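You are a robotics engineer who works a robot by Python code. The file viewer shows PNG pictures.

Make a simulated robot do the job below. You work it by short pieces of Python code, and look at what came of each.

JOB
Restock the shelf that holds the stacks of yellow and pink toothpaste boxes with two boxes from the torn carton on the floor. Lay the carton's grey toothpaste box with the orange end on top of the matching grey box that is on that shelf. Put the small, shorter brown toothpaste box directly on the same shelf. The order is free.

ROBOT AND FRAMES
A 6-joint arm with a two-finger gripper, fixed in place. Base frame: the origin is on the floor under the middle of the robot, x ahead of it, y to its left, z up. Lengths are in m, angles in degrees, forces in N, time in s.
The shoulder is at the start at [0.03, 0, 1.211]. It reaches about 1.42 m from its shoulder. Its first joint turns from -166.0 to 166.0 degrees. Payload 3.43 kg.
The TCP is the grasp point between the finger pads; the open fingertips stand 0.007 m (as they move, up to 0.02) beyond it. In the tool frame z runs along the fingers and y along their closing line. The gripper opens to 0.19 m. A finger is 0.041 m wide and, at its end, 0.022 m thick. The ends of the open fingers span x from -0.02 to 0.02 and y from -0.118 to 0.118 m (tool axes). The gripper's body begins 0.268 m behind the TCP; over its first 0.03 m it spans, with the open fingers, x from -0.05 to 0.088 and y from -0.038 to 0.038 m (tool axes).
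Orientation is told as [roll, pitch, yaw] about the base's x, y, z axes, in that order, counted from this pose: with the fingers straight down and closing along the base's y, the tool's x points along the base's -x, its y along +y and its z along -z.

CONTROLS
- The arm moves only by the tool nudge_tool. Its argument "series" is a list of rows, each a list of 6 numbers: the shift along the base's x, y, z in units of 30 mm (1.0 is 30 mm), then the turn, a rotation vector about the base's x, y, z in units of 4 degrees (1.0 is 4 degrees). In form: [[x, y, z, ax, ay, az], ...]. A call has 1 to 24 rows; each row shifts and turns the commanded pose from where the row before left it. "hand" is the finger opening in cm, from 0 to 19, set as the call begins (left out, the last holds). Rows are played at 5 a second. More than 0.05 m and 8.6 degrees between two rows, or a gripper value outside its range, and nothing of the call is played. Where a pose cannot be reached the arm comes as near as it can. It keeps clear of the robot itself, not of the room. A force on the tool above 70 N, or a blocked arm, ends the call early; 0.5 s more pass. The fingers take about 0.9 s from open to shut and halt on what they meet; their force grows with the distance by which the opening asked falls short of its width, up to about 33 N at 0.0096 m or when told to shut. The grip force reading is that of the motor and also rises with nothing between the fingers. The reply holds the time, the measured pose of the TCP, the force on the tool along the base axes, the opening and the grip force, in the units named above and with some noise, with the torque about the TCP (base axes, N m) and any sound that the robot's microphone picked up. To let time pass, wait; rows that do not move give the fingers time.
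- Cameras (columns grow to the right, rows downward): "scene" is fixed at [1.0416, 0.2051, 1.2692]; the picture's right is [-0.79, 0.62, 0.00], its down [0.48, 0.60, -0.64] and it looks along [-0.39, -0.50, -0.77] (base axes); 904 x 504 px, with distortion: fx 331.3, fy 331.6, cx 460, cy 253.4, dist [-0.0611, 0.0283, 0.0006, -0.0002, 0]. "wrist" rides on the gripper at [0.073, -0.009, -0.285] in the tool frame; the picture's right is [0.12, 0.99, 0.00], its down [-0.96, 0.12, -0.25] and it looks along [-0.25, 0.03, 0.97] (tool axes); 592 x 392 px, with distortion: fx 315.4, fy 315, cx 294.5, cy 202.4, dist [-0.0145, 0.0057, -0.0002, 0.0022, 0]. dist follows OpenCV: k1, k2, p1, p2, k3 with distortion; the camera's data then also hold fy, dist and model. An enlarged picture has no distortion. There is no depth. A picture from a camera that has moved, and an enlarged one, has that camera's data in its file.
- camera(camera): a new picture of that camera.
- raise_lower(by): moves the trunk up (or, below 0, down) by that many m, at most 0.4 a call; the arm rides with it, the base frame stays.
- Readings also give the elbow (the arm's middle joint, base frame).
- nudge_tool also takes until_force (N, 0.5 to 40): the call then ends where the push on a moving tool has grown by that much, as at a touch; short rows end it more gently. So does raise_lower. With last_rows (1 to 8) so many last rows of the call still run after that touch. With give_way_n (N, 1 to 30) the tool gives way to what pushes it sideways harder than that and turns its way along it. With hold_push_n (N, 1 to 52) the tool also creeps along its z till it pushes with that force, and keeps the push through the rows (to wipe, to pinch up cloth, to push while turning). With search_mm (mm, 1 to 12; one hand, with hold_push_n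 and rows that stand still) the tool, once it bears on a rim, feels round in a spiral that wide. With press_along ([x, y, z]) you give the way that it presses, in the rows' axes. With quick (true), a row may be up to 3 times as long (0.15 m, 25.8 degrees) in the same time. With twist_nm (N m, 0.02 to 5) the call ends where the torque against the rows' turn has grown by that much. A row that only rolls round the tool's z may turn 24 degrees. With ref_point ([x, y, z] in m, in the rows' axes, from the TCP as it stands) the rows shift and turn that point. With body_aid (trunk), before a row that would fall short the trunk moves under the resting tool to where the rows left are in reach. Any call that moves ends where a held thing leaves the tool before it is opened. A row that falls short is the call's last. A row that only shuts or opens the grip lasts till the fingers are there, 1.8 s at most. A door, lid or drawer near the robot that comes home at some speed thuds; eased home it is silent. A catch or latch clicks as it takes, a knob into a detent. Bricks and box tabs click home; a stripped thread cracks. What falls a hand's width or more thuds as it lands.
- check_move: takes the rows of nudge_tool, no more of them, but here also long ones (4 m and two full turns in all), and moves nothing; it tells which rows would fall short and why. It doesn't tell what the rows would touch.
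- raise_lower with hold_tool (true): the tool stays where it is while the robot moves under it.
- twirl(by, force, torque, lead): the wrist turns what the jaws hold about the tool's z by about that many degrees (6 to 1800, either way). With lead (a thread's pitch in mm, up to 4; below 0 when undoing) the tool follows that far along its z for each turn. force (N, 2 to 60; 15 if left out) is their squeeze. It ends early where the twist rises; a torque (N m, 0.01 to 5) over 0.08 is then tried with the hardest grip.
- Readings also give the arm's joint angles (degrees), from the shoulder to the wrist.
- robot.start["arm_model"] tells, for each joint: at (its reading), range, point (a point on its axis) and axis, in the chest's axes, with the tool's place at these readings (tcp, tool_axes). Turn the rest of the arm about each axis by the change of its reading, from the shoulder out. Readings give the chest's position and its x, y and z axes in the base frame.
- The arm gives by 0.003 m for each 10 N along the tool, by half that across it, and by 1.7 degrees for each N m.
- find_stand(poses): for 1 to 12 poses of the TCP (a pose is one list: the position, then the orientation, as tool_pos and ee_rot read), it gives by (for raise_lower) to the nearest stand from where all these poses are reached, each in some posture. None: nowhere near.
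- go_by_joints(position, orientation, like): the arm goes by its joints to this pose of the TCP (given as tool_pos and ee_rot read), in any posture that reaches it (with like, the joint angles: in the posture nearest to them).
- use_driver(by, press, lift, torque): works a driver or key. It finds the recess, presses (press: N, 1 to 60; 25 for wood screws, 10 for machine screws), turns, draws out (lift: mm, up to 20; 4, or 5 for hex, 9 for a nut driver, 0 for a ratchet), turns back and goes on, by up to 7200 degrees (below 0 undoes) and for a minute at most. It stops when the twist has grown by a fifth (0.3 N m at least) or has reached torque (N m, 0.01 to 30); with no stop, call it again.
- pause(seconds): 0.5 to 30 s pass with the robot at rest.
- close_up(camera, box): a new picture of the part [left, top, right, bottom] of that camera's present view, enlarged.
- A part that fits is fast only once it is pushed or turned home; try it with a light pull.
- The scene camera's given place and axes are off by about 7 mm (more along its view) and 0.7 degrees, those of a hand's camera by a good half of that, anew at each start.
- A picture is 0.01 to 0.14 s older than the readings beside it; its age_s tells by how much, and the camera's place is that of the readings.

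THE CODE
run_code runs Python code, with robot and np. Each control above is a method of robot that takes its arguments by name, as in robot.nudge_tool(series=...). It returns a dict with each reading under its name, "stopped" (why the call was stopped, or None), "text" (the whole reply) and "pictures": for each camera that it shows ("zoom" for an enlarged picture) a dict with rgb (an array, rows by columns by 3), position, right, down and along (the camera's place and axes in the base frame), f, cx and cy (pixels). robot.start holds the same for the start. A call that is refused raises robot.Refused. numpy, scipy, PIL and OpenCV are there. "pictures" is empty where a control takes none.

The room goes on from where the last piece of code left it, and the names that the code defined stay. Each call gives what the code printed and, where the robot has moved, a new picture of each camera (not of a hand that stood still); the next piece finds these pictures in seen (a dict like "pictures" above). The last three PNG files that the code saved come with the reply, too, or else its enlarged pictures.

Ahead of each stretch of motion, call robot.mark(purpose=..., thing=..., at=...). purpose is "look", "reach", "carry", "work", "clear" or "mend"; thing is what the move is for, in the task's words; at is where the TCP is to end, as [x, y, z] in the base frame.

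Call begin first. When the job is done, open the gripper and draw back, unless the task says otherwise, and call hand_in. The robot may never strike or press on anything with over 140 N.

Request:
begin()

```text
The code runs in /workdir/runs/start0.
time_s: 0.0
tool_pos: [0.7711, -0.322, 0.6563]
ee_rot: [-0.1, 0.1, 0.1]
wrist_force: [0.0, 0.4, -0.7]
moment: [0.01, -0.01, 0.02]
opening: 0.19
grip_force: 0.0
joint angles: [23.5, 65.1, 0.0, 82.0, 0.0, 32.9, -23.5]
elbow: [0.52, -0.2116, 1.4106]
trunk travel left (down, up): [-0.188, 0.252]
chest position: [0.0012, -0.0, 1.2097]
chest axes: [[1.0, -0.0002, -0.0011], [0.0002, 1.0, 0.0], [0.0011, 0.0, 1.0]]
at 0 s; pictures: scene, wrist
```

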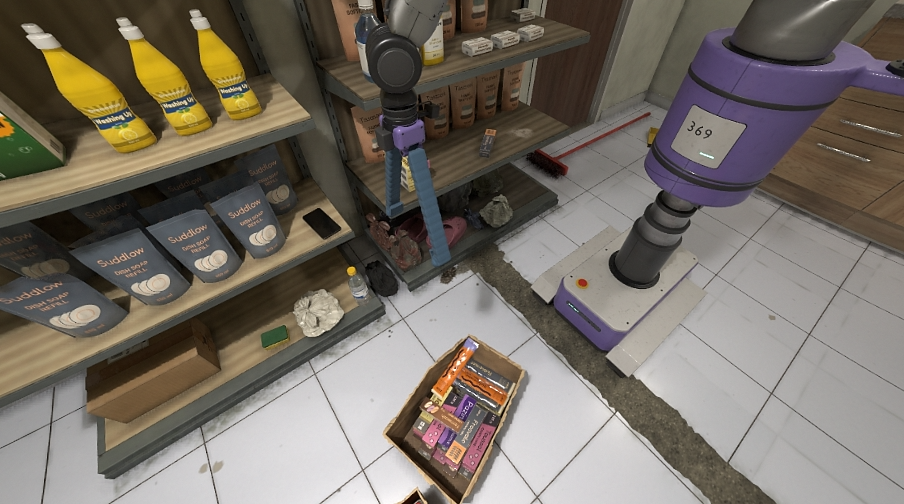

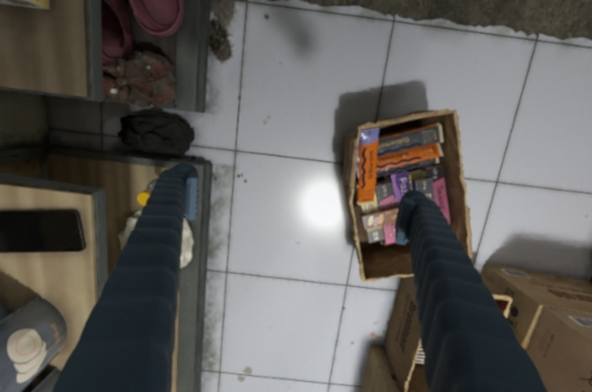

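```python
print(robot.start.keys())
print(robot.start['arm_model'])
for k,v in robot.start['pictures'].items():
    print(k,{a:b for a,b in v.items() if a!='rgb'})
from PIL import Image
def save(p,name):
    Image.fromarray(np.asarray(p['rgb']).astype(np.uint8)).save(name)
z1=robot.close_up(camera='scene',box=[380,325,540,504])['pictures']['zoom']
print({a:b for a,b in z1.items() if a!='rgb'}, z1['rgb'].shape)
z2=robot.close_up(camera='scene',box=[340,80,580,230])['pictures']['zoom']
z3=robot.close_up(camera='wrist',box=[320,100,500,290])['pictures']['zoom']
save(z1,'z1.png');save(z2,'z2.png');save(z3,'z3.png')
```

```text
dict_keys(['stopped', 'text', 'time_s', 'tool_pos', 'ee_rot', 'wrist_force', 'moment', 'opening', 'grip_force', 'joint angles', 'elbow', 'trunk travel left (down, up)', 'chest position', 'chest axes', 'pictures', 'arm_model'])
{'at': [23.47, 65.08, 0.0, 82.02, 0.0, 32.9, -23.46], 'range': [[-164.0, 164.0], [-84.0, 118.0], [0.0, 0.0], [2.0, 147.0], [-164.0, 164.0], [-115.0, 115.0], [-172.0, 172.0]], 'point': [[0.0289, 0.0001, -0.1765], [0.0287, 0.0001, 0.0015], [0.1709, -0.0617, 0.0737], [0.52, -0.2134, 0.2014], [0.6234, -0.2582, 0.1105], [0.7693, -0.3214, -0.1349], [0.7694, -0.3214, -0.2049]], 'axis': [[0.0011, 0.0, -1.0], [0.3983, 0.9173, 0.0004], [0.0, 0.0, 0.0], [0.3983, 0.9173, 0.0004], [0.4992, -0.2164, -0.839], [0.3982, 0.9173, 0.0004], [0.0011, -0.0001, -1.0]], 'slides': [False, False, False, False, False, False, False], 'tcp': [0.7698, -0.3215, -0.5499], 'tool_axes': [[-1.0, 0.0001, -0.0011], [0.0001, 1.0, -0.0001], [0.0011, -0.0001, -1.0]]}
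scene {'position': array([1.0416, 0.2051, 1.2692]), 'right': array([-0.7851,  0.6193,  0.    ]), 'down': array([ 0.4772,  0.6049, -0.6375]), 'along': array([-0.3948, -0.5005, -0.7704]), 'f': 331.3, 'cx': 460.0, 'cy': 253.4, 'fy': 331.6, 'dist': array([-0.0611,  0.0283,  0.0006, -0.0002,  0.    ]), 'model': 'radial', 'age_s': 0.041}
wrist {'position': array([ 0.6976, -0.3291,  0.9421]), 'right': array([-0.1197,  0.9928,  0.0013]), 'down': array([0.9624, 0.1157, 0.2457]), 'along': array([ 0.2438,  0.0306, -0.9694]), 'f': 315.4, 'cx': 294.5, 'cy': 202.4, 'fy': 315.0, 'dist': array([-0.0145,  0.0057, -0.0002,  0.0022,  0.    ]), 'model': 'radial', 'age_s': 0.018}
{'position': array([1.0416, 0.2051, 1.2692]), 'right': array([-0.7851,  0.6193,  0.    ]), 'down': array([ 0.4772,  0.6049, -0.6375]), 'along': array([-0.3948, -0.5005, -0.7704]), 'f': 904.1, 'cx': 451.8, 'cy': -195.6, 'age_s': 0.041} (506, 904, 3)
at 0 s; pictures: z1.png, z2.png, z3.png
```

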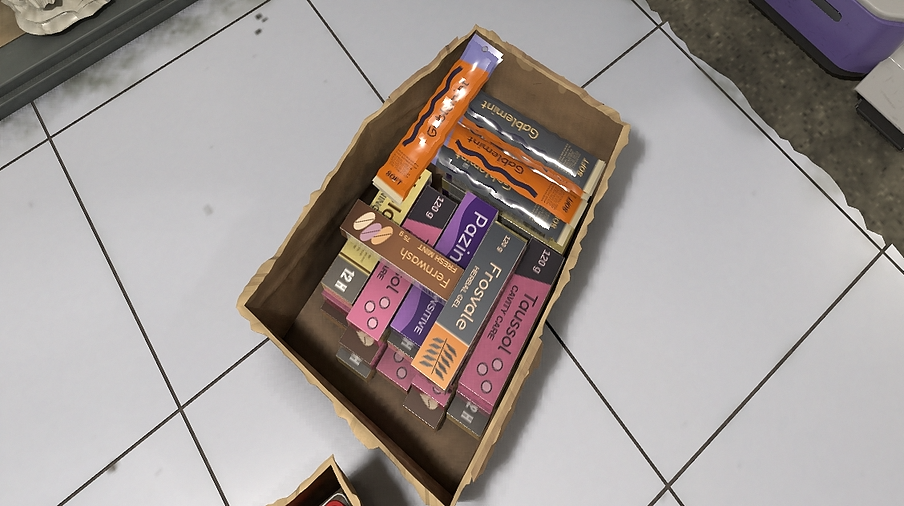

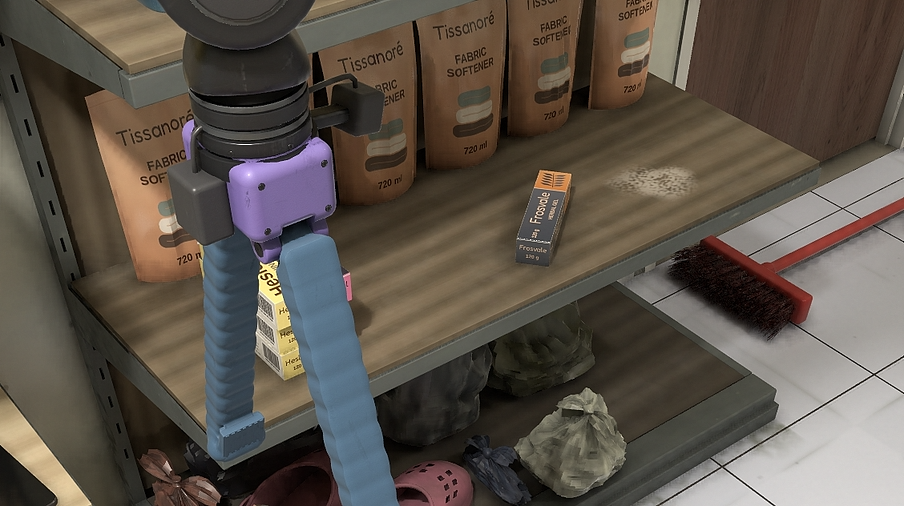

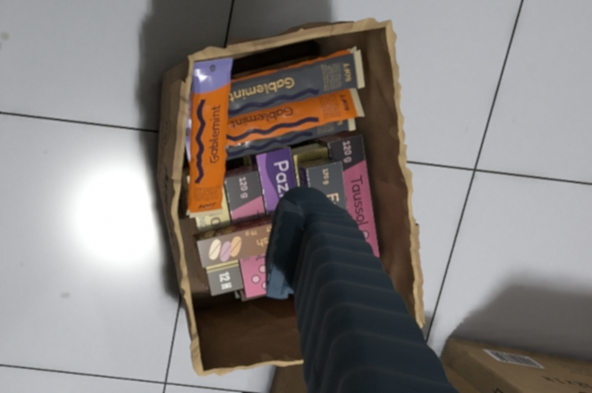

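```python
import cv2
from scipy.spatial.transform import Rotation as Rot
def ray(p,u,v):
    f=p['f'];fy=p.get('fy',f)
    if p.get('dist') is not None:
        K=np.array([[f,0,p['cx']],[0,fy,p['cy']],[0,0,1.]])
        x,y=cv2.undistortPoints(np.array([[[u,v]]],float),K,np.array(p['dist'],float))[0,0]
    else:
        x=(u-p['cx'])/f;y=(v-p['cy'])/fy
    d=np.array(p['right'])*x+np.array(p['down'])*y+np.array(p['along'])
    return np.array(p['position'],float),d/np.linalg.norm(d)
def onz(p,u,v,z):
    o,d=ray(p,u,v);return o+d*(z-o[2])/d[2]
def proj(p,X):
    X=np.atleast_2d(np.array(X,float))-p['position']
    c=np.stack([X@p['right'],X@p['down'],X@p['along']],1)
    f=p['f'];fy=p.get('fy',f)
    K=np.array([[f,0,p['cx']],[0,fy,p['cy']],[0,0,1.]])
    d=np.array(p['dist'],float) if p.get('dist') is not None else np.zeros(5)
    return cv2.projectPoints(c,np.zeros(3),np.zeros(3),K,d)[0][:,0]
def tri(*obs):
    A=np.zeros((3,3));b=np.zeros(3);rs=[]
    for p,u,v in obs:
        o,d=ray(p,u,v);M=np.eye(3)-np.outer(d,d);A+=M;b+=M@o;rs.append((o,M))
    X=np.linalg.solve(A,b)
    return X,[round(float(np.linalg.norm(M@(X-o))),4) for o,M in rs]
np.set_printoptions(precision=4,suppress=True)
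S0=robot.start['pictures']['scene'];W0=robot.start['pictures']['wrist']
def zoom(cam,box,name=None):
    z=robot.close_up(camera=cam,box=box)['pictures']['zoom']
    if name: save(z,name)
    return z
za=zoom('scene',[400,385,520,475],'za.png')
zb=zoom('wrist',[350,160,460,255],'zb.png')
zc=zoom('scene',[430,105,560,180],'zc.png')
```

```text
at 0 s; pictures: za.png, zb.png, zc.png
```

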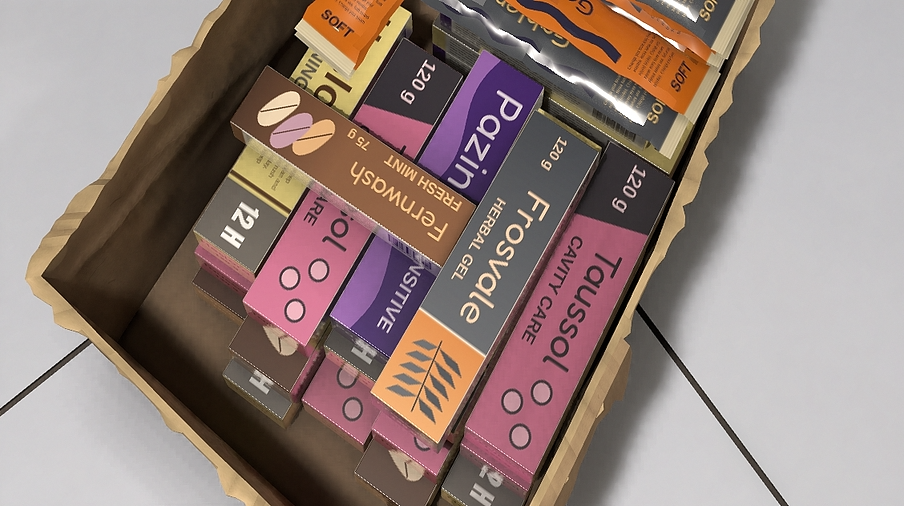

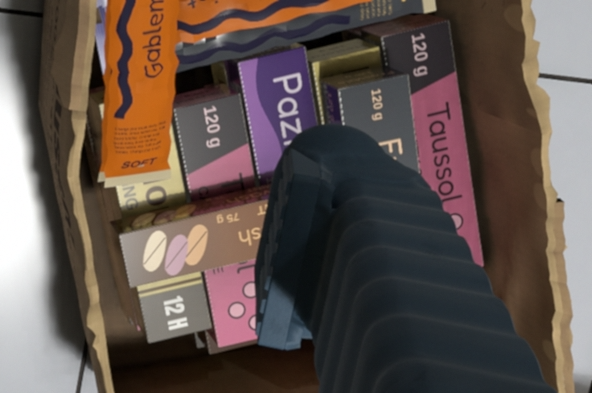

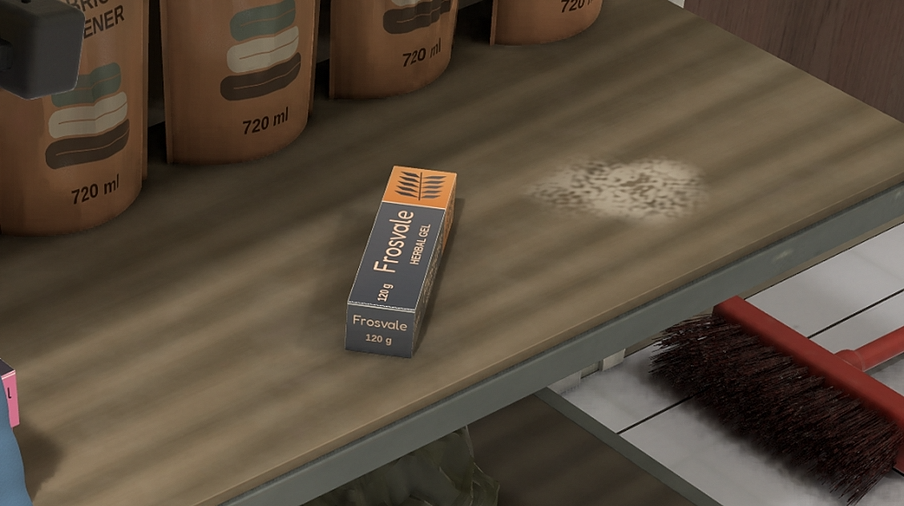

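```python
for n,a,b in [('g1',(536,109),(338,88)),('g2',(601,150),(407,74)),('b1',(268,66),(120,233)),('b2',(231,122),(127,287)),('p1',(483,50),(239,60)),('p2',(543,87),(304,46)),('t1',(611,142),(381,37)),('t2',(674,179),(450,22)),('h1',(194,229),(147,342)),('pk',(244,302),(218,347))]:
    print(n,*tri((za,*a),(zb,*b)))
for z in [0.13,0.15,0.17]:
    g=np.array([onz(za,*a,z) for a in [(536,109),(601,150),(437,443),(371,391)]])
    print(z,g,np.linalg.norm(g-np.roll(g,1,0),axis=1))
print('tiles')
print(onz(z1,180,407,0),onz(z1,50,137,0),onz(z1,668,485,0),onz(z1,661,27,0))
for a in [(236,151),(227,272),(348,285),(497,181),(337,162)]: print(onz(W0,*a,0))
zd=zoom('scene',[300,0,620,300],'zd.png')
ze=zoom('wrist',[0,0,240,160],'ze.png')
```

```text
g1 [0.8112 0.001  0.1293] [0.0041, 0.0041]
g2 [0.7965 0.0422 0.1307] [0.0035, 0.0035]
b1 [ 0.9233 -0.1191  0.1262] [0.0041, 0.0041]
b2 [ 0.9593 -0.1073  0.1247] [0.0033, 0.0033]
p1 [ 0.8066 -0.0529  0.0912] [0.005, 0.005]
p2 [ 0.7918 -0.0125  0.0928] [0.0046, 0.0046]
t1 [0.7797 0.0372 0.0916] [0.0042, 0.0042]
t2 [0.7645 0.0771 0.0972] [0.0046, 0.0046]
h1 [ 1.0071 -0.0789  0.0957] [0.004, 0.004]
pk [ 1.0052 -0.029   0.0951] [0.004, 0.004]
0.13 [[ 0.8149 -0.0008  0.13  ]
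 [ 0.7994  0.0405  0.13  ]
 [ 0.9655  0.0957  0.13  ]
 [ 0.979   0.0544  0.13  ]] [0.1731 0.044  0.175  0.0435]
0.15 [[0.8189 0.0028 0.15  ]
 [0.8037 0.0433 0.15  ]
 [0.9668 0.0977 0.15  ]
 [0.9801 0.0571 0.15  ]] [0.1701 0.0433 0.1719 0.0427]
0.17 [[0.8229 0.0065 0.17  ]
 [0.8079 0.0462 0.17  ]
 [0.9681 0.0996 0.17  ]
 [0.9812 0.0597 0.17  ]] [0.167  0.0425 0.1688 0.042 ]
tiles
[ 1.2107 -0.0959  0.    ] [ 1.2054 -0.4936  0.    ] [0.8149 0.3096 0.    ] [ 0.4134 -0.0799  0.    ]
[ 0.7991 -0.4904  0.    ]
[ 1.1944 -0.4907  0.    ]
[ 1.1934 -0.0903  0.    ]
[0.7946 0.3026 0.    ]
[ 0.7958 -0.1884  0.    ]
at 0 s; pictures: zd.png, ze.png
```

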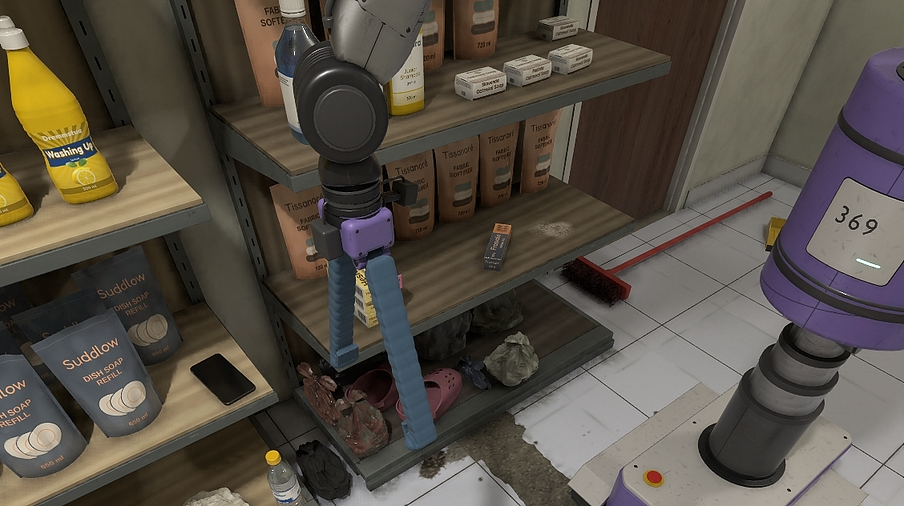

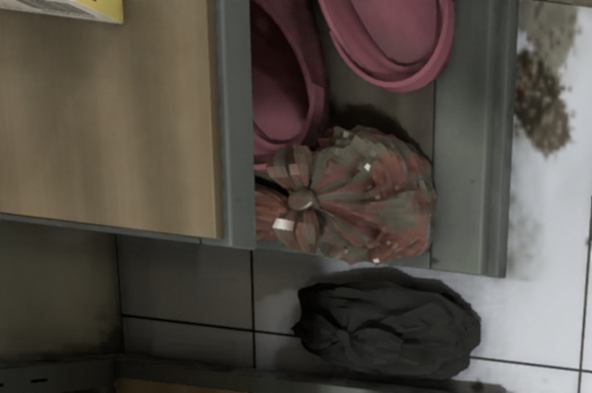

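```python
zf=zoom('scene',[345,150,465,235],'zf.png')
zg=zoom('scene',[310,40,450,125],'zg.png')
zh=zoom('scene',[480,0,620,150],'zh.png')
print(tri((z2,218,461),(ze,228,245)))
print(tri((zd,367,482),(ze,500,276)))
```

```text
(array([ 0.699 , -0.6564,  0.4124]), [0.002, 0.002])
(array([ 0.7034, -0.5879,  0.0367]), [0.0053, 0.0053])
at 0 s; pictures: zf.png, zg.png, zh.png
```

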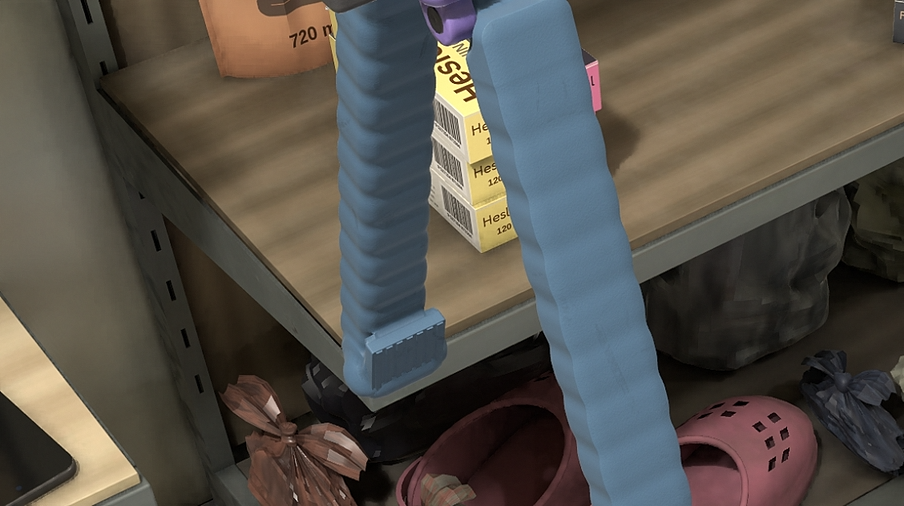

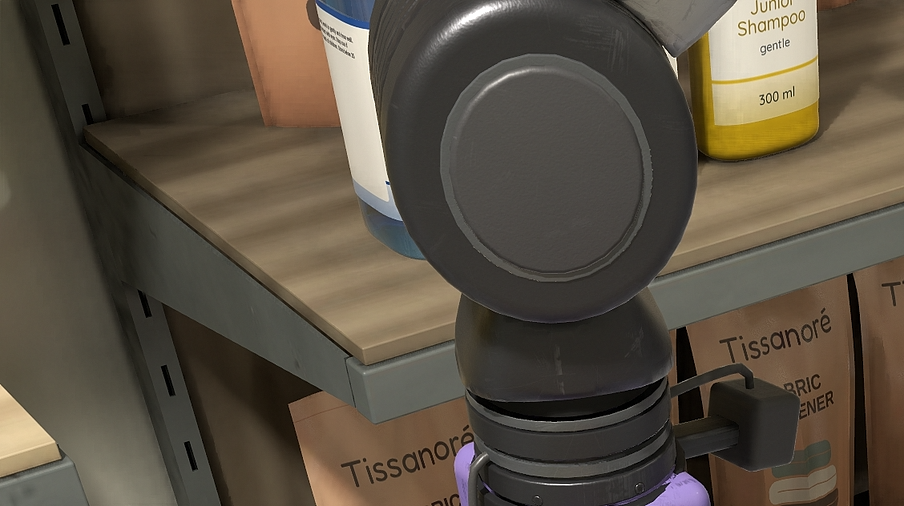

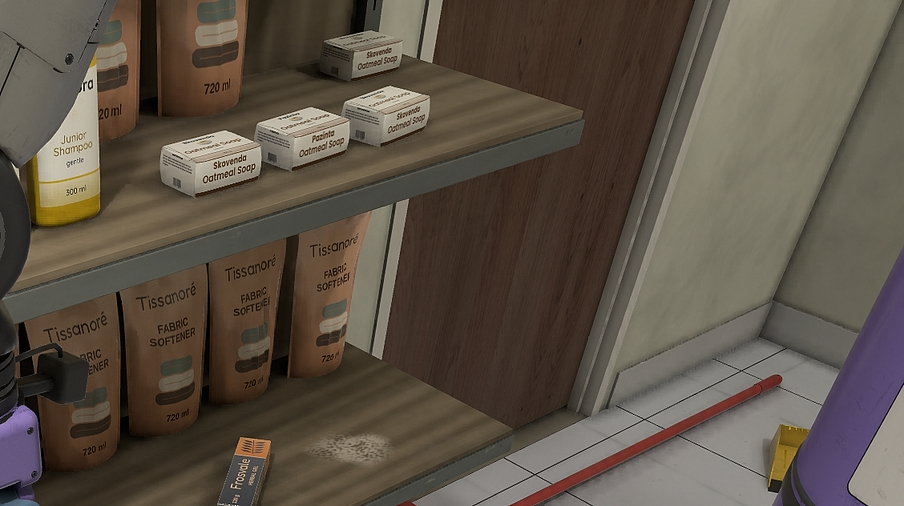

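```python
print('yellow',tri((zf,481,252),(ze,123,23)))
print('lip bottom',tri((zf,375,411),(ze,254,249)))
for z in [0.43,0.45,0.47]:
    print(z)
    print(' edge',onz(zf,447,326,z),onz(zf,900,116,z),onz(zh,512,429,z),'back',onz(zf,100,78,z),onz(zh,348,343,z))
    print(' wrist edge',onz(ze,217,238,z),onz(ze,207,2,z),onz(ze,2,213,z))
    print(' grey bottom',onz(zc,345,349,z),onz(zc,411,358,z))
    for h in [0.033,0.038]:
        g=np.array([onz(zc,*a,z+h) for a in [(347,302),(416,310),(457,173),(394,166)]])
        print(g,np.linalg.norm(g-np.roll(g,1,0),axis=1))
for z in [0.78,0.8,0.82,0.85]:
    print(z,onz(zg,363,348,z),onz(zh,583,111,z),onz(zg,86,125,z))
```

```text
yellow (array([ 0.5816, -0.6941,  0.443 ]), [0.0014, 0.0014])
lip bottom (array([ 0.6997, -0.6397,  0.4124]), [0.0018, 0.0018])
0.43
 edge [ 0.63   -0.6589  0.43  ] [ 0.2593 -0.6478  0.43  ] [-0.31   -0.6375  0.43  ] back [ 0.6855 -1.0419  0.43  ] [-0.311  -0.9865  0.43  ]
 wrist edge [ 0.6967 -0.6542  0.43  ] [ 0.5622 -0.6544  0.43  ] [ 0.6978 -0.7888  0.43  ]
 grey bottom [ 0.2044 -0.7202  0.43  ] [ 0.1768 -0.6854  0.43  ]
[[ 0.2022 -0.723   0.463 ]
 [ 0.173  -0.6883  0.463 ]
 [ 0.0391 -0.7961  0.463 ]
 [ 0.0676 -0.8303  0.463 ]] [0.1721 0.0454 0.1718 0.0445]
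[[ 0.2074 -0.7173  0.468 ]
 [ 0.1783 -0.6828  0.468 ]
 [ 0.0453 -0.7899  0.468 ]
 [ 0.0736 -0.8238  0.468 ]] [0.171  0.0451 0.1707 0.0442]
0.45
 edge [ 0.6398 -0.6384  0.45  ] [ 0.2779 -0.6275  0.45  ] [-0.2778 -0.6174  0.45  ] back [ 0.694  -1.0122  0.45  ] [-0.2788 -0.9581  0.45  ]
 wrist edge [ 0.6968 -0.6415  0.45  ] [ 0.5674 -0.6417  0.45  ] [ 0.6978 -0.7708  0.45  ]
 grey bottom [ 0.2244 -0.6981  0.45  ] [ 0.1974 -0.6642  0.45  ]
[[ 0.223  -0.7     0.483 ]
 [ 0.1945 -0.6662  0.483 ]
 [ 0.064  -0.7712  0.483 ]
 [ 0.0917 -0.8046  0.483 ]] [0.1678 0.0442 0.1675 0.0434]
[[ 0.2282 -0.6943  0.488 ]
 [ 0.1999 -0.6606  0.488 ]
 [ 0.0702 -0.765   0.488 ]
 [ 0.0978 -0.7982  0.488 ]] [0.1668 0.044  0.1665 0.0431]
0.47
 edge [ 0.6496 -0.6178  0.47  ] [ 0.2965 -0.6072  0.47  ] [-0.2456 -0.5973  0.47  ] back [ 0.7025 -0.9825  0.47  ] [-0.2465 -0.9297  0.47  ]
 wrist edge [ 0.6968 -0.6288  0.47  ] [ 0.5727 -0.629   0.47  ] [ 0.6978 -0.7529  0.47  ]
 grey bottom [ 0.2443 -0.6761  0.47  ] [ 0.2181 -0.643   0.47  ]
[[ 0.2438 -0.677   0.503 ]
 [ 0.2161 -0.644   0.503 ]
 [ 0.0889 -0.7464  0.503 ]
 [ 0.1159 -0.7789  0.503 ]] [0.1636 0.0431 0.1633 0.0423]
[[ 0.2491 -0.6712  0.508 ]
 [ 0.2214 -0.6385  0.508 ]
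 [ 0.0951 -0.7402  0.508 ]
 [ 0.1219 -0.7725  0.508 ]] [0.1625 0.0428 0.1622 0.042 ]
0.78 [ 0.6336 -0.8126  0.78  ] [-0.4847 -0.7727  0.78  ] [ 0.6285 -1.2176  0.78  ]
0.8 [ 0.6503 -0.771   0.8   ] [-0.4223 -0.7327  0.8   ] [ 0.6454 -1.1594  0.8   ]
0.82 [ 0.6669 -0.7294  0.82  ] [-0.3599 -0.6927  0.82  ] [ 0.6623 -1.1013  0.82  ]
0.85 [ 0.692 -0.667  0.85 ] [-0.2663 -0.6328  0.85  ] [ 0.6876 -1.014   0.85  ]
at 0 s; pictures: none, as the robot has not moved
```

```python
for n,a,b in [('near-left',(477,27),(190,54)),('near-right',(629,112),(392,21)),('far-left',(238,303),(197,374)),('brush top',(503,56),(232,59)),('brush top2',(477,36),(194,61)),('brush low',(395,201),(224,213)),('orange2',(585,196),(356,90)),('orange2b',(570,222),(361,117)),('grey brush',(598,160),(356,52))]:
    print(n,*tri((z1,*a),(z3,*b)))
zi=zoom('scene',[420,395,480,440],'zi.png')
zj=zoom('scene',[435,420,495,470],'zj.png')
zk=zoom('scene',[450,355,530,420],'zk.png')
```

```text
near-left [ 0.6906 -0.1818  0.1916] [0.0037, 0.0037]
near-right [0.6298 0.0217 0.221 ] [0.0017, 0.0017]
far-left [ 1.0917 -0.0995  0.1699] [0.0037, 0.0037]
brush top [ 0.6895 -0.1325  0.1882] [0.0028, 0.0028]
brush top2 [ 0.6971 -0.1745  0.1856] [0.0031, 0.0031]
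brush low [ 0.8866 -0.091   0.1199] [0.0071, 0.0071]
orange2 [0.7067 0.0448 0.1232] [0.0024, 0.0024]
orange2b [0.7402 0.0565 0.126 ] [0.0043, 0.0043]
grey brush [0.6654 0.0269 0.1358] [0.0057, 0.0057]
at 0 s; pictures: zi.png, zj.png, zk.png
```

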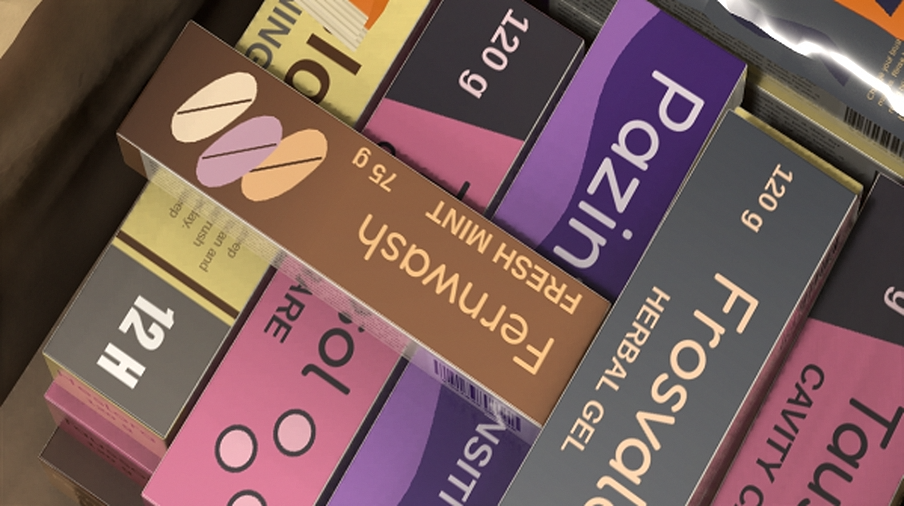

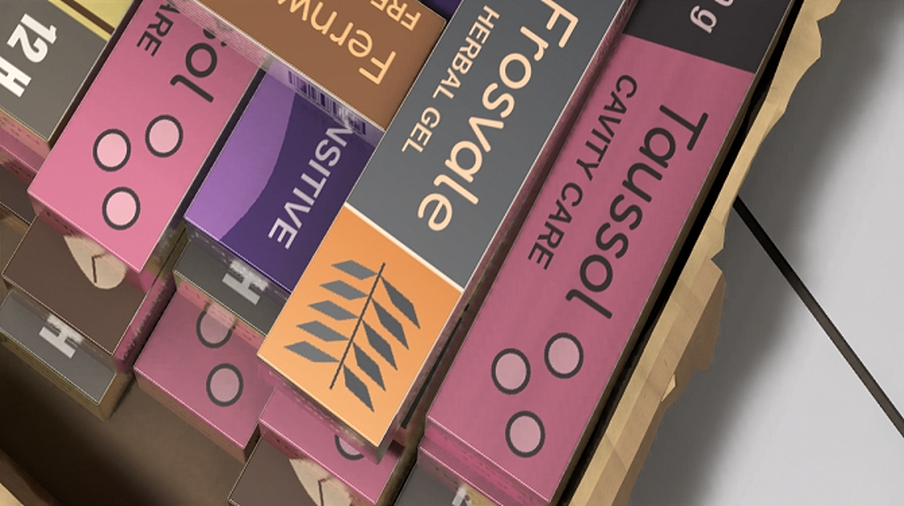

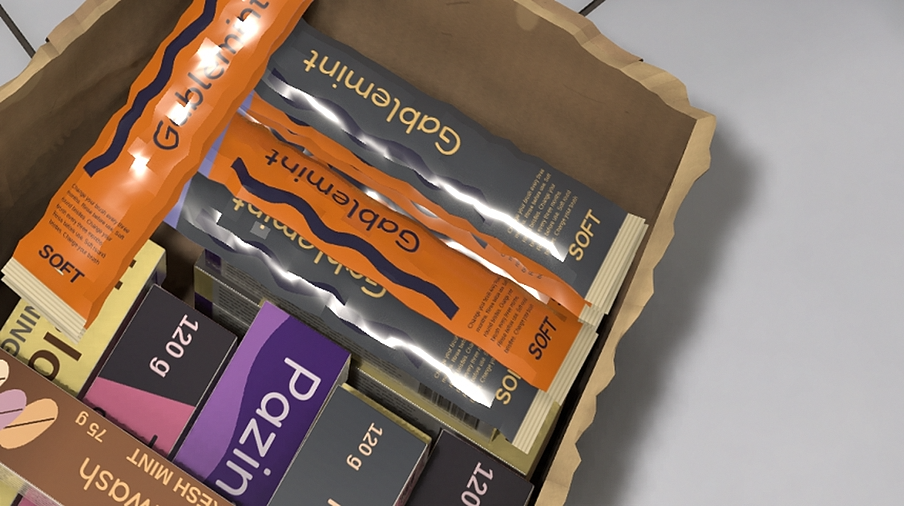

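```python
from scipy.ndimage import map_coordinates, gaussian_filter
from scipy.optimize import least_squares
def grid_pts(p,x0,y0,rng=4,step=0.03,thr=18):
    rgb=np.asarray(p['rgb']).astype(float);g=rgb.mean(2);H,Wd=g.shape
    out=[]
    for ax in (0,1):
        for i in range(-4,5):
            for t in np.arange(-1.2,2.0,step):
                if ax==0: X=np.array([x0+0.4*i,t,0]);T=np.array([0,0.01,0])
                else: X=np.array([t,y0+0.4*i,0]);T=np.array([0.01,0,0])
                if X[1]<-0.55: continue
                c=X-p['position']
                if c@p['along']<0.45*np.linalg.norm(c): continue
                a,b=proj(p,[X,X+T])
                if not(12<a[0]<Wd-12 and 12<a[1]<H-12): continue
                d=(b-a)/np.linalg.norm(b-a);n=np.array([-d[1],d[0]])
                s=np.arange(-rng-4,rng+4.01,0.25)
                prof=np.mean([map_coordinates(g,[a[1]+s*n[1]+k*d[1],a[0]+s*n[0]+k*d[0]],order=1) for k in(-2,-1,0,1,2)],0)
                m=prof.argmin()
                if abs(s[m])>rng: continue
                far=np.abs(s-s[m])>2.8
                bg=np.median(prof[far])
                if bg<95 or prof[far].std()>5 or bg-prof[m]<thr: continue
                w=np.clip(bg-prof,0,None)*(~far);sc=(w*s).sum()/w.sum()
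                out.append((ax,i,*(a+sc*n)))
    return np.array(out)
gS=grid_pts(S0,0.81,-0.092,rng=5);gW=grid_pts(W0,0.796,-0.092)
print(len(gS),len(gW))
def draw(p,pts,name,k=1.5,lines=None):
    im=cv2.resize(np.asarray(p['rgb']).astype(np.uint8),None,fx=k,fy=k,interpolation=cv2.INTER_CUBIC)
    for u,v in pts: cv2.circle(im,(int(round((u+.5)*k-.5)),int(round((v+.5)*k-.5))),2,(255,0,0),-1)
    for L in (lines or []):
        cv2.polylines(im,[np.round((np.array(L)+.5)*k-.5).astype(np.int32)],True,(0,255,0),1,cv2.LINE_AA)
    Image.fromarray(im).save(name)
draw(S0,gS[:,2:],'a.png');draw(W0,gW[:,2:],'b.png')
for p,G in((S0,gS),(W0,gW)):
    for ax in(0,1):
        for i in range(-4,5):
            q=G[(G[:,0]==ax)&(G[:,1]==i)]
            if len(q)>5:
                P=np.array([onz(p,u,v,0) for u,v in q[:,2:]])
                c=np.polyfit(P[:,1-ax],P[:,ax],1);print(ax,i,len(q),c,np.std(np.polyval(c,P[:,1-ax])-P[:,ax]).round(4))
zl=zoom('scene',[360,180,480,280],'zl.png')
```

```text
70 101
0 0 14 [0.0095 0.8133] 0.0002
0 1 15 [0.0111 1.2127] 0.0002
1 -1 15 [ 0.0117 -0.5047] 0.0122
1 0 10 [-0.0125 -0.0799] 0.0002
1 1 12 [-0.0089  0.3169] 0.0002
0 0 20 [-0.0004  0.7972] 0.0002
0 1 18 [0.0002 1.194 ] 0.0005
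0 2 6 [0.0036 1.5918] 0.0003
1 -1 17 [ 0.0002 -0.4932] 0.0001
1 0 20 [ 0.0004 -0.0962] 0.0003
1 1 20 [0.0007 0.3012] 0.0002
at 0 s; pictures: a.png, b.png, zl.png
```

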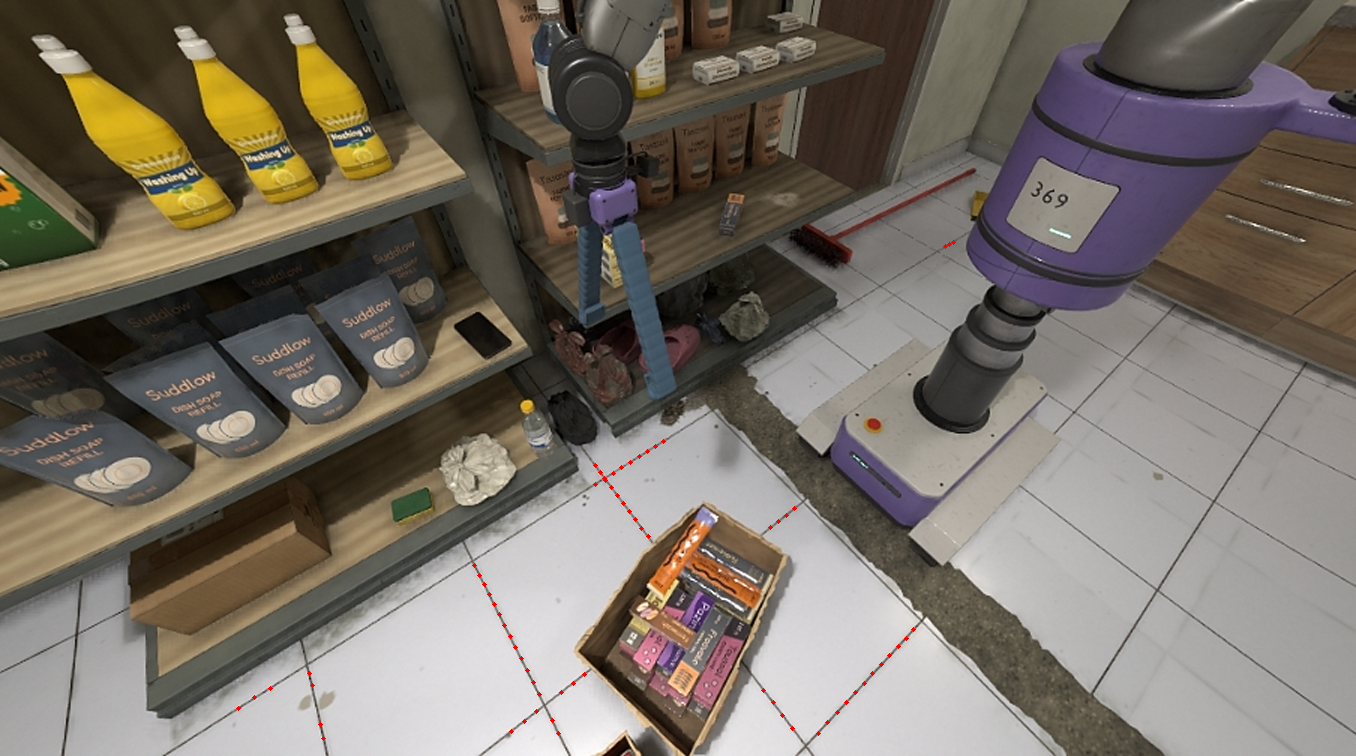

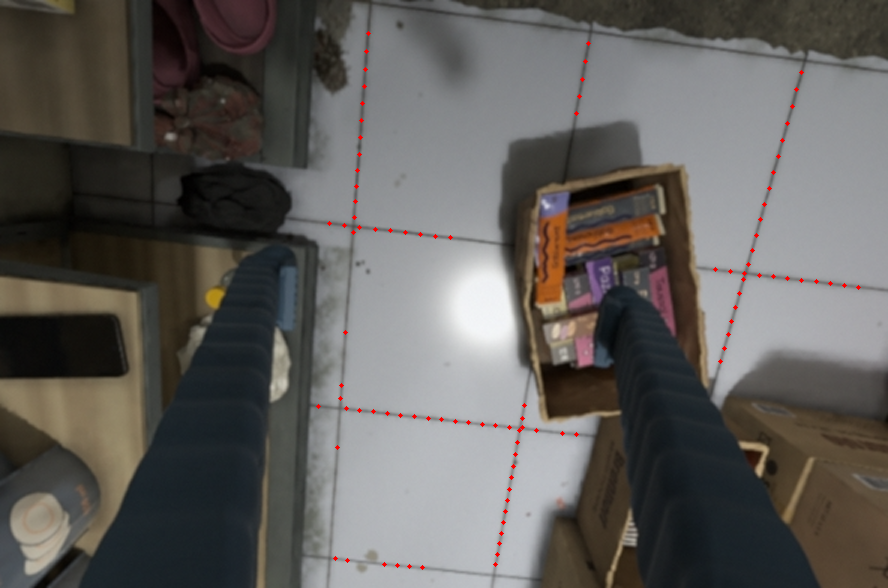

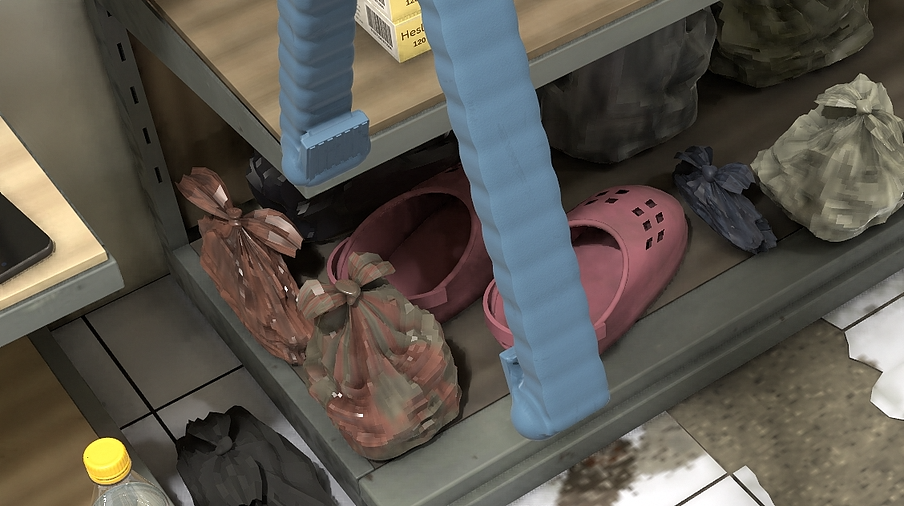

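```python
def corr(p,e):
    q=dict(p);A=np.stack([p['right'],p['down'],p['along']],1)
    q['position']=np.array(p['position'])+A@e[:3]
    B=A@Rot.from_rotvec(e[3:]).as_matrix()
    q['right'],q['down'],q['along']=B.T
    return q
def is_scene(p): return np.linalg.norm(np.array(p['position'])-S0['position'])<1e-3
E=np.zeros(12);GP=np.array([0.797,-0.095,0.4,0.])
def C(p,e=None):
    e=E if e is None else e
    return corr(p,e[:6] if is_scene(p) else e[6:12])
tracks=[[(za,*a),(zb,*b)] for a,b in [((536,109),(338,88)),((601,150),(407,74)),((268,66),(120,233)),((231,122),(127,287)),((483,50),(239,60)),((543,87),(304,46)),((611,142),(381,37)),((674,179),(450,22)),((194,229),(147,342)),((244,302),(218,347))]]
tracks+=[[(zf,481,252),(ze,123,23)],[(zf,375,411),(ze,254,249)],[(zl,154,412),(ze,254,330)]][:2]
grids=[(S0,gS),(W0,gW)]
def ba():
    global E,GP
    def res(x):
        e=x[:12];x0,y0,s,a=x[12:];r=[]
        r+=list(e[:3]/[0.005,0.005,0.009])+list(e[3:6]/0.009)+list(e[6:9]/[0.003,0.003,0.005])+list(e[9:12]/0.005)+[(s-0.4)/0.003,a/0.005]
        for p,G in grids:
            q=C(p,e)
            for ax,i,u,v in G:
                P=onz(q,u,v,0);dist=np.linalg.norm(P-q['position'])
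                d=(P[0]+a*P[1]-x0-s*i) if ax==0 else (P[1]-a*P[0]-y0-s*i)
                r.append(d/(0.0012*dist))
        for t in tracks:
            o=[ray(C(p,e),u,v) for p,u,v in t]
            Ms=[np.eye(3)-np.outer(d,d) for _,d in o]
            X=np.linalg.solve(sum(Ms),sum(M@oo for M,(oo,_) in zip(Ms,o)))
            for M,(oo,_) in zip(Ms,o): r+=list(M@(X-oo)/0.0008)
        return np.array(r)
    s=least_squares(res,np.r_[E,GP],loss='cauchy',f_scale=2.0,x_scale=0.005)
    E=s.x[:12];GP=s.x[12:];print('E',E,'grid',GP,'rms',np.median(np.abs(s.fun)))
ba()
gS=grid_pts(C(S0),GP[0],GP[1],rng=2,thr=12);grids[0]=(S0,gS);print(len(gS));ba()
for t in tracks: print(*tri(*[(C(p),u,v) for p,u,v in t]))
tcp=np.array(robot.start['tool_pos'])
draw(zl,proj(C(zl),[tcp+[sx*0.0205,sy,dz] for sx in(-1,1) for sy,dz in((-0.095,0),(0.095,0),(-0.118,-0.007),(0.118,-0.007))]),'a.png',1)
draw(W0,proj(C(W0),[tcp+[sx*0.0205,sy,dz] for sx in(-1,1) for sy,dz in((-0.095,0),(0.095,0),(-0.118,-0.007),(0.118,-0.007))]),'b.png',2)
```

```text
E [-0.0018 -0.0015  0.0057  0.0073  0.001  -0.0133  0.001   0.0004 -0.0035
 -0.001  -0.0024  0.0002] grid [ 0.7985 -0.0963  0.3985 -0.0001] rms 0.19346627298620708
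83
E [ 0.0007  0.0014  0.0055  0.01   -0.0015 -0.0106 -0.0002  0.0005 -0.0041
 -0.0012 -0.0034  0.001 ] grid [ 0.7994 -0.0977  0.3987 -0.0009] rms 0.17841138265169593
[ 0.8069 -0.0057  0.1478] [0.0001, 0.0001]
[0.7923 0.0346 0.1495] [0.0009, 0.0009]
[ 0.9175 -0.1233  0.1432] [0.0001, 0.0001]
[ 0.9529 -0.1115  0.1414] [0.0009, 0.0009]
[ 0.8024 -0.0588  0.1108] [0.0009, 0.0009]
[ 0.7877 -0.0193  0.1126] [0.0003, 0.0003]
[0.7757 0.0294 0.1117] [0.0003, 0.0003]
[0.7607 0.0685 0.1173] [0.0001, 0.0001]
[ 0.9997 -0.0835  0.1128] [0.0007, 0.0007]
[ 0.9976 -0.0344  0.1124] [0.0008, 0.0008]
[ 0.5843 -0.6899  0.4575] [0.0, 0.0]
[ 0.6997 -0.6382  0.4239] [0.0012, 0.0012]
at 0 s; pictures: a.png, b.png
```

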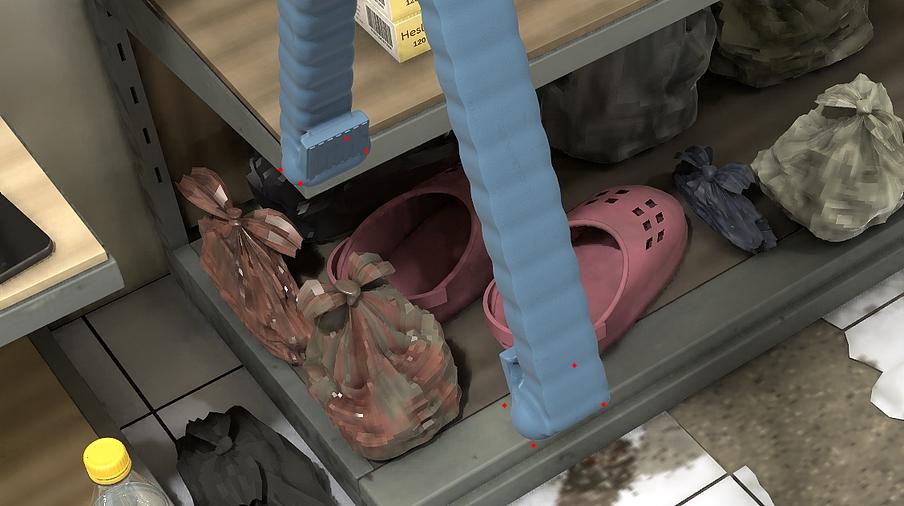

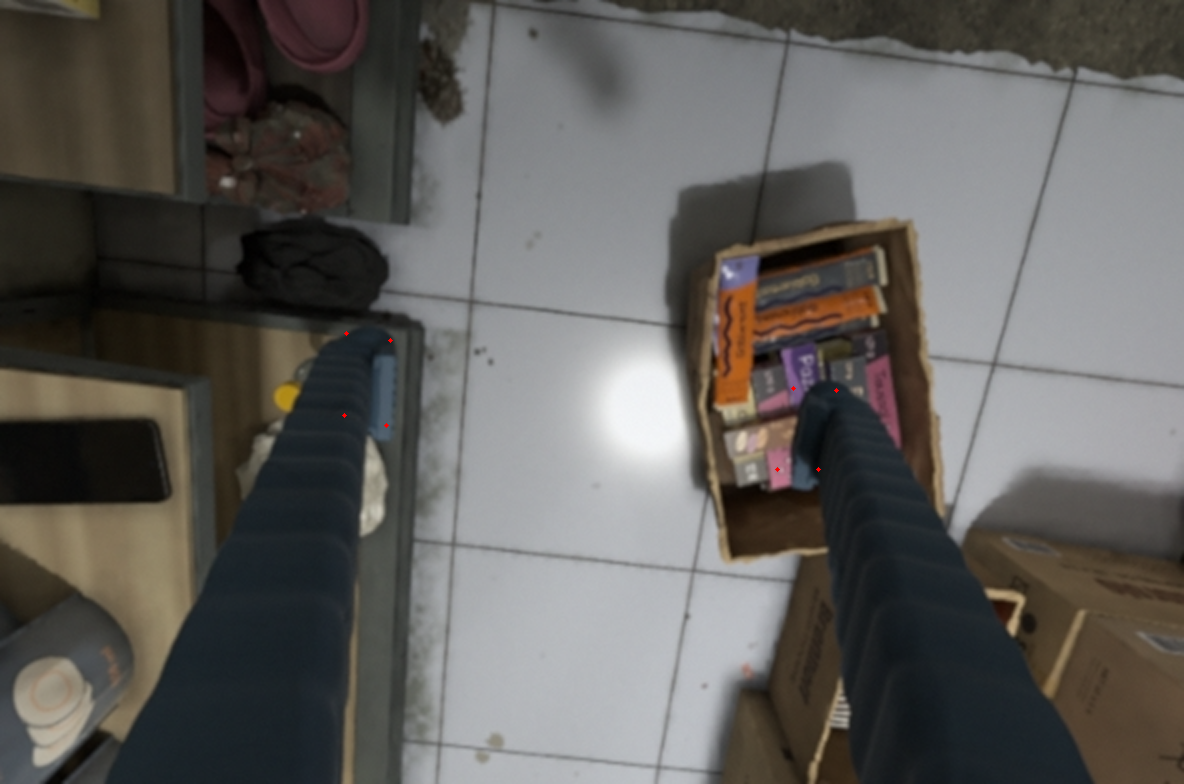

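```python
def quad(p,pts,z):
    g=np.array([onz(C(p),*a,z) for a in pts]);print(g,'sides',np.linalg.norm(g-np.roll(g,-1,0),axis=1),'c',g.mean(0));return g
g=quad(za,[(536,109),(601,150),(437,443),(371,391)],0.148);d=g[2]+g[3]-g[0]-g[1];print('az',np.degrees(np.arctan2(d[1],d[0])))
g=quad(zi,[(612,303),(541,427),(116,132),(191,21)],0.142);d=g[2]+g[3]-g[0]-g[1];print('az',np.degrees(np.arctan2(d[1],d[0])))
g=quad(zc,[(347,302),(416,310),(457,173),(394,166)],0.457+0.035);d=g[2]+g[3]-g[0]-g[1];print('az',np.degrees(np.arctan2(d[1],d[0])))
print(onz(C(zc),345,349,0.457),onz(C(zc),411,358,0.457))
z=0.457
print(' edge',onz(C(zf),447,326,z),onz(C(zf),900,116,z),onz(C(zh),512,429,z),'back',onz(C(zf),100,78,z),onz(C(zh),348,343,z))
print('pouches',[onz(C(z2),*a,z) for a in [(165,283),(385,205),(465,168),(540,135),(620,108)]])
print('stain',[onz(C(z2),*a,z) for a in [(610,182),(695,190)]])
for z in [0.85,0.86,0.87]:
    print(z,onz(C(zg),363,348,z),onz(C(zh),583,111,z),onz(C(zg),86,125,z),'lip',onz(C(zg),374,423,z-0.04))
for n,a,b in [('near-left',(477,27),(190,54)),('near-right',(629,112),(392,21)),('far-left',(238,303),(197,374)),('brush top',(503,56),(232,59)),('brush low',(395,208),(224,213)),('orange2',(585,196),(356,90))]:
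    print(n,*tri((C(z1),*a),(C(z3),*b)))
print(tri((C(za),297,33),(C(zb),104,186)),tri((C(za),348,78),(C(zb),171,181)))
```

```text
[[ 0.8068 -0.0056  0.148 ]
 [ 0.7912  0.0348  0.148 ]
 [ 0.954   0.0908  0.148 ]
 [ 0.9677  0.0504  0.148 ]] sides [0.0433 0.1721 0.0427 0.1703] c [0.8799 0.0426 0.148 ]
az 19.08532152893425
[[ 0.8658  0.0129  0.142 ]
 [ 0.9011  0.0256  0.142 ]
 [ 0.9525 -0.1117  0.142 ]
 [ 0.9178 -0.1241  0.142 ]] sides [0.0374 0.1466 0.0369 0.1465] c [ 0.9093 -0.0493  0.142 ]
az -69.35347226972156
[[ 0.2225 -0.7106  0.492 ]
 [ 0.1936 -0.6772  0.492 ]
 [ 0.062  -0.7856  0.492 ]
 [ 0.0902 -0.8185  0.492 ]] sides [0.0441 0.1705 0.0434 0.1708] c [ 0.1421 -0.748   0.492 ]
az -140.65953972613192
[ 0.2214 -0.7111  0.457 ] [ 0.1941 -0.6776  0.457 ]
 edge [ 0.6389 -0.6427  0.457 ] [ 0.2752 -0.639   0.457 ] [-0.2899 -0.6401  0.457 ] back [ 0.6957 -1.0156  0.457 ] [-0.2902 -0.9853  0.457 ]
pouches [array([ 0.6021, -0.943 ,  0.457 ]), array([ 0.2764, -0.9237,  0.457 ]), array([ 0.1287, -0.9343,  0.457 ]), array([-0.0184, -0.9413,  0.457 ]), array([-0.1706, -0.9301,  0.457 ])]
stain [array([-0.0103, -0.7812,  0.457 ]), array([-0.0904, -0.6939,  0.457 ])]
0.85 [ 0.6914 -0.6785  0.85  ] [-0.3052 -0.6741  0.85  ] [ 0.689  -1.0321  0.85  ] lip [ 0.6914 -0.6856  0.81  ]
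0.86 [ 0.6998 -0.6572  0.86  ] [-0.2727 -0.6529  0.86  ] [ 0.6974 -1.0023  0.86  ] lip [ 0.6991 -0.666   0.82  ]
0.87 [ 0.7083 -0.6359  0.87  ] [-0.2403 -0.6317  0.87  ] [ 0.7059 -0.9724  0.87  ] lip [ 0.7068 -0.6464  0.83  ]
near-left [ 0.6893 -0.1856  0.21  ] [0.0009, 0.0009]
near-right [0.6292 0.014  0.2393] [0.0019, 0.0019]
far-left [ 1.0836 -0.1031  0.1841] [0.0009, 0.0009]
brush top [ 0.6881 -0.1373  0.2068] [0.0003, 0.0003]
brush low [ 0.8841 -0.0924  0.1253] [0.0032, 0.0032]
orange2 [0.7043 0.0366 0.1434] [0.0019, 0.0019]
(array([ 0.8912, -0.1342,  0.1256]), [0.0007, 0.0007]) (array([ 0.8821, -0.0925,  0.1291]), [0.0005, 0.0005])
at 0 s; pictures: none, as the robot has not moved
```

```python
AM=robot.start['arm_model'];R0=np.diag([-1.,1,-1])
def fk(q,cz,full=False):
    Rm=np.eye(3);t=np.zeros(3);pts=[];axs=[]
    for i in range(7):
        p=np.array(AM['point'][i]);a=np.array(AM['axis'][i])
        pts.append(Rm@p+t);axs.append(Rm@a)
        if np.linalg.norm(a)<.5: continue
        Ri=Rot.from_rotvec(a/np.linalg.norm(a)*np.radians(q[i]-AM['at'][i])).as_matrix()
        t=t+Rm@(p-Ri@p);Rm=Rm@Ri
    o=np.array([0.0012,0,cz])
    P=Rm@np.array(AM['tcp'])+t+o;Rt=Rm@np.array(AM['tool_axes']).T
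    return (P,Rt,np.array(pts)+o,np.array(axs)) if full else (P,Rt)
def ik(P,Rt,cz,q0):
    def r(q):
        p,Rm=fk(q,cz);return np.r_[(p-P)*5,Rot.from_matrix(Rm@Rt.T).as_rotvec(),(q-np.array(q0))*1e-6]
    s=least_squares(r,np.array(q0,float));return s.x,np.linalg.norm(s.fun[:6])
def ori(az,th): return Rot.from_euler('z',az,degrees=True).as_matrix()@Rot.from_euler('y',-th,degrees=True).as_matrix()@R0
def rpy(Rt): return Rot.from_matrix(Rt@R0.T).as_euler('xyz',degrees=True)
def Rof(r): return Rot.from_euler('xyz',r['ee_rot'],degrees=True).as_matrix()@R0
def u(az): return np.array([np.cos(np.radians(az)),np.sin(np.radians(az)),0])
cz=1.2097-0.18
poses=[('bpick',[0.904,-0.035,0.143],ori(-69.4,35),[-10,100,0,30,45,50,0]),('bplace',[0.35,-0.725,0.488],ori(-90,35),[55,65,0,95,120,30,-90]),('gpick',[0.852,0.033,0.146],ori(19.1,45),[5,105,0,75,25,-45,-30]),('gplace',[0.165,-0.729,0.525],ori(-140.7,45),[55,65,0,95,-100,-45,170])]
for n,P,Rt,q0 in poses:
    q,e=ik(np.array(P),Rt,cz,q0);_,_,pts,axs=fk(q,cz,True);print(n,q.round(1),round(e,4),'elbow',pts[3],'wrist',pts[5],'ax6',axs[5],rpy(Rt))
print(robot.find_stand(poses=[list(P)+list(rpy(Rt)) for n,P,Rt,q0 in poses])['text'])
_,_,pts,axs=fk(robot.start['joint angles'],1.2097-0.003,True)
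w=pts[5];a=axs[5];b=np.cross(a,[0,0,1]);c=np.cross(a,b);T=np.linspace(0,6.283,50)[:,None]
draw(zd,[],'a.png',1.5,[proj(C(zd),w+s*a+r_*(np.cos(T)*b+np.sin(T)*c)) for s,r_ in((0.045,0.045),(-0.045,0.045),(0.055,0.03))])
```

```text
bpick [-13.4 108.7   0.   35.9 126.3 -44.9 -54.8] 0.0 elbow [0.5415 0.1216 0.8067] wrist [0.8203 0.1879 0.4829] ax6 [ 0.7753 -0.4235  0.4686] [  0.  -35.  -69.4]
bplace [  56.7   62.3   -0.   116.1  214.7   33.7 -181.7] 0.0 elbow [ 0.3183 -0.4392  1.2565] wrist [ 0.3501 -0.487   0.8279] ax6 [-0.9996  0.0241 -0.0168] [  0. -35. -90.]
gpick [  6.6 101.7  -0.   84.4 -23.4 -50.5  -3.4] 0.0 elbow [ 0.5753 -0.0631  0.8718] wrist [ 0.5747 -0.063   0.4394] ax6 [-0.2869  0.957   0.0421] [  0.  -45.   19.1]
gplace [ 56.3  64.7   0.  105.4 -85.6  44.9 165.9] 0.0 elbow [ 0.3262 -0.4448  1.2342] wrist [ 0.3921 -0.5432  0.8185] ax6 [-0.4814  0.8595 -0.1717] [   0.   -45.  -140.7]
by: None
at 0 s; pictures: scene, wrist, a.png
```

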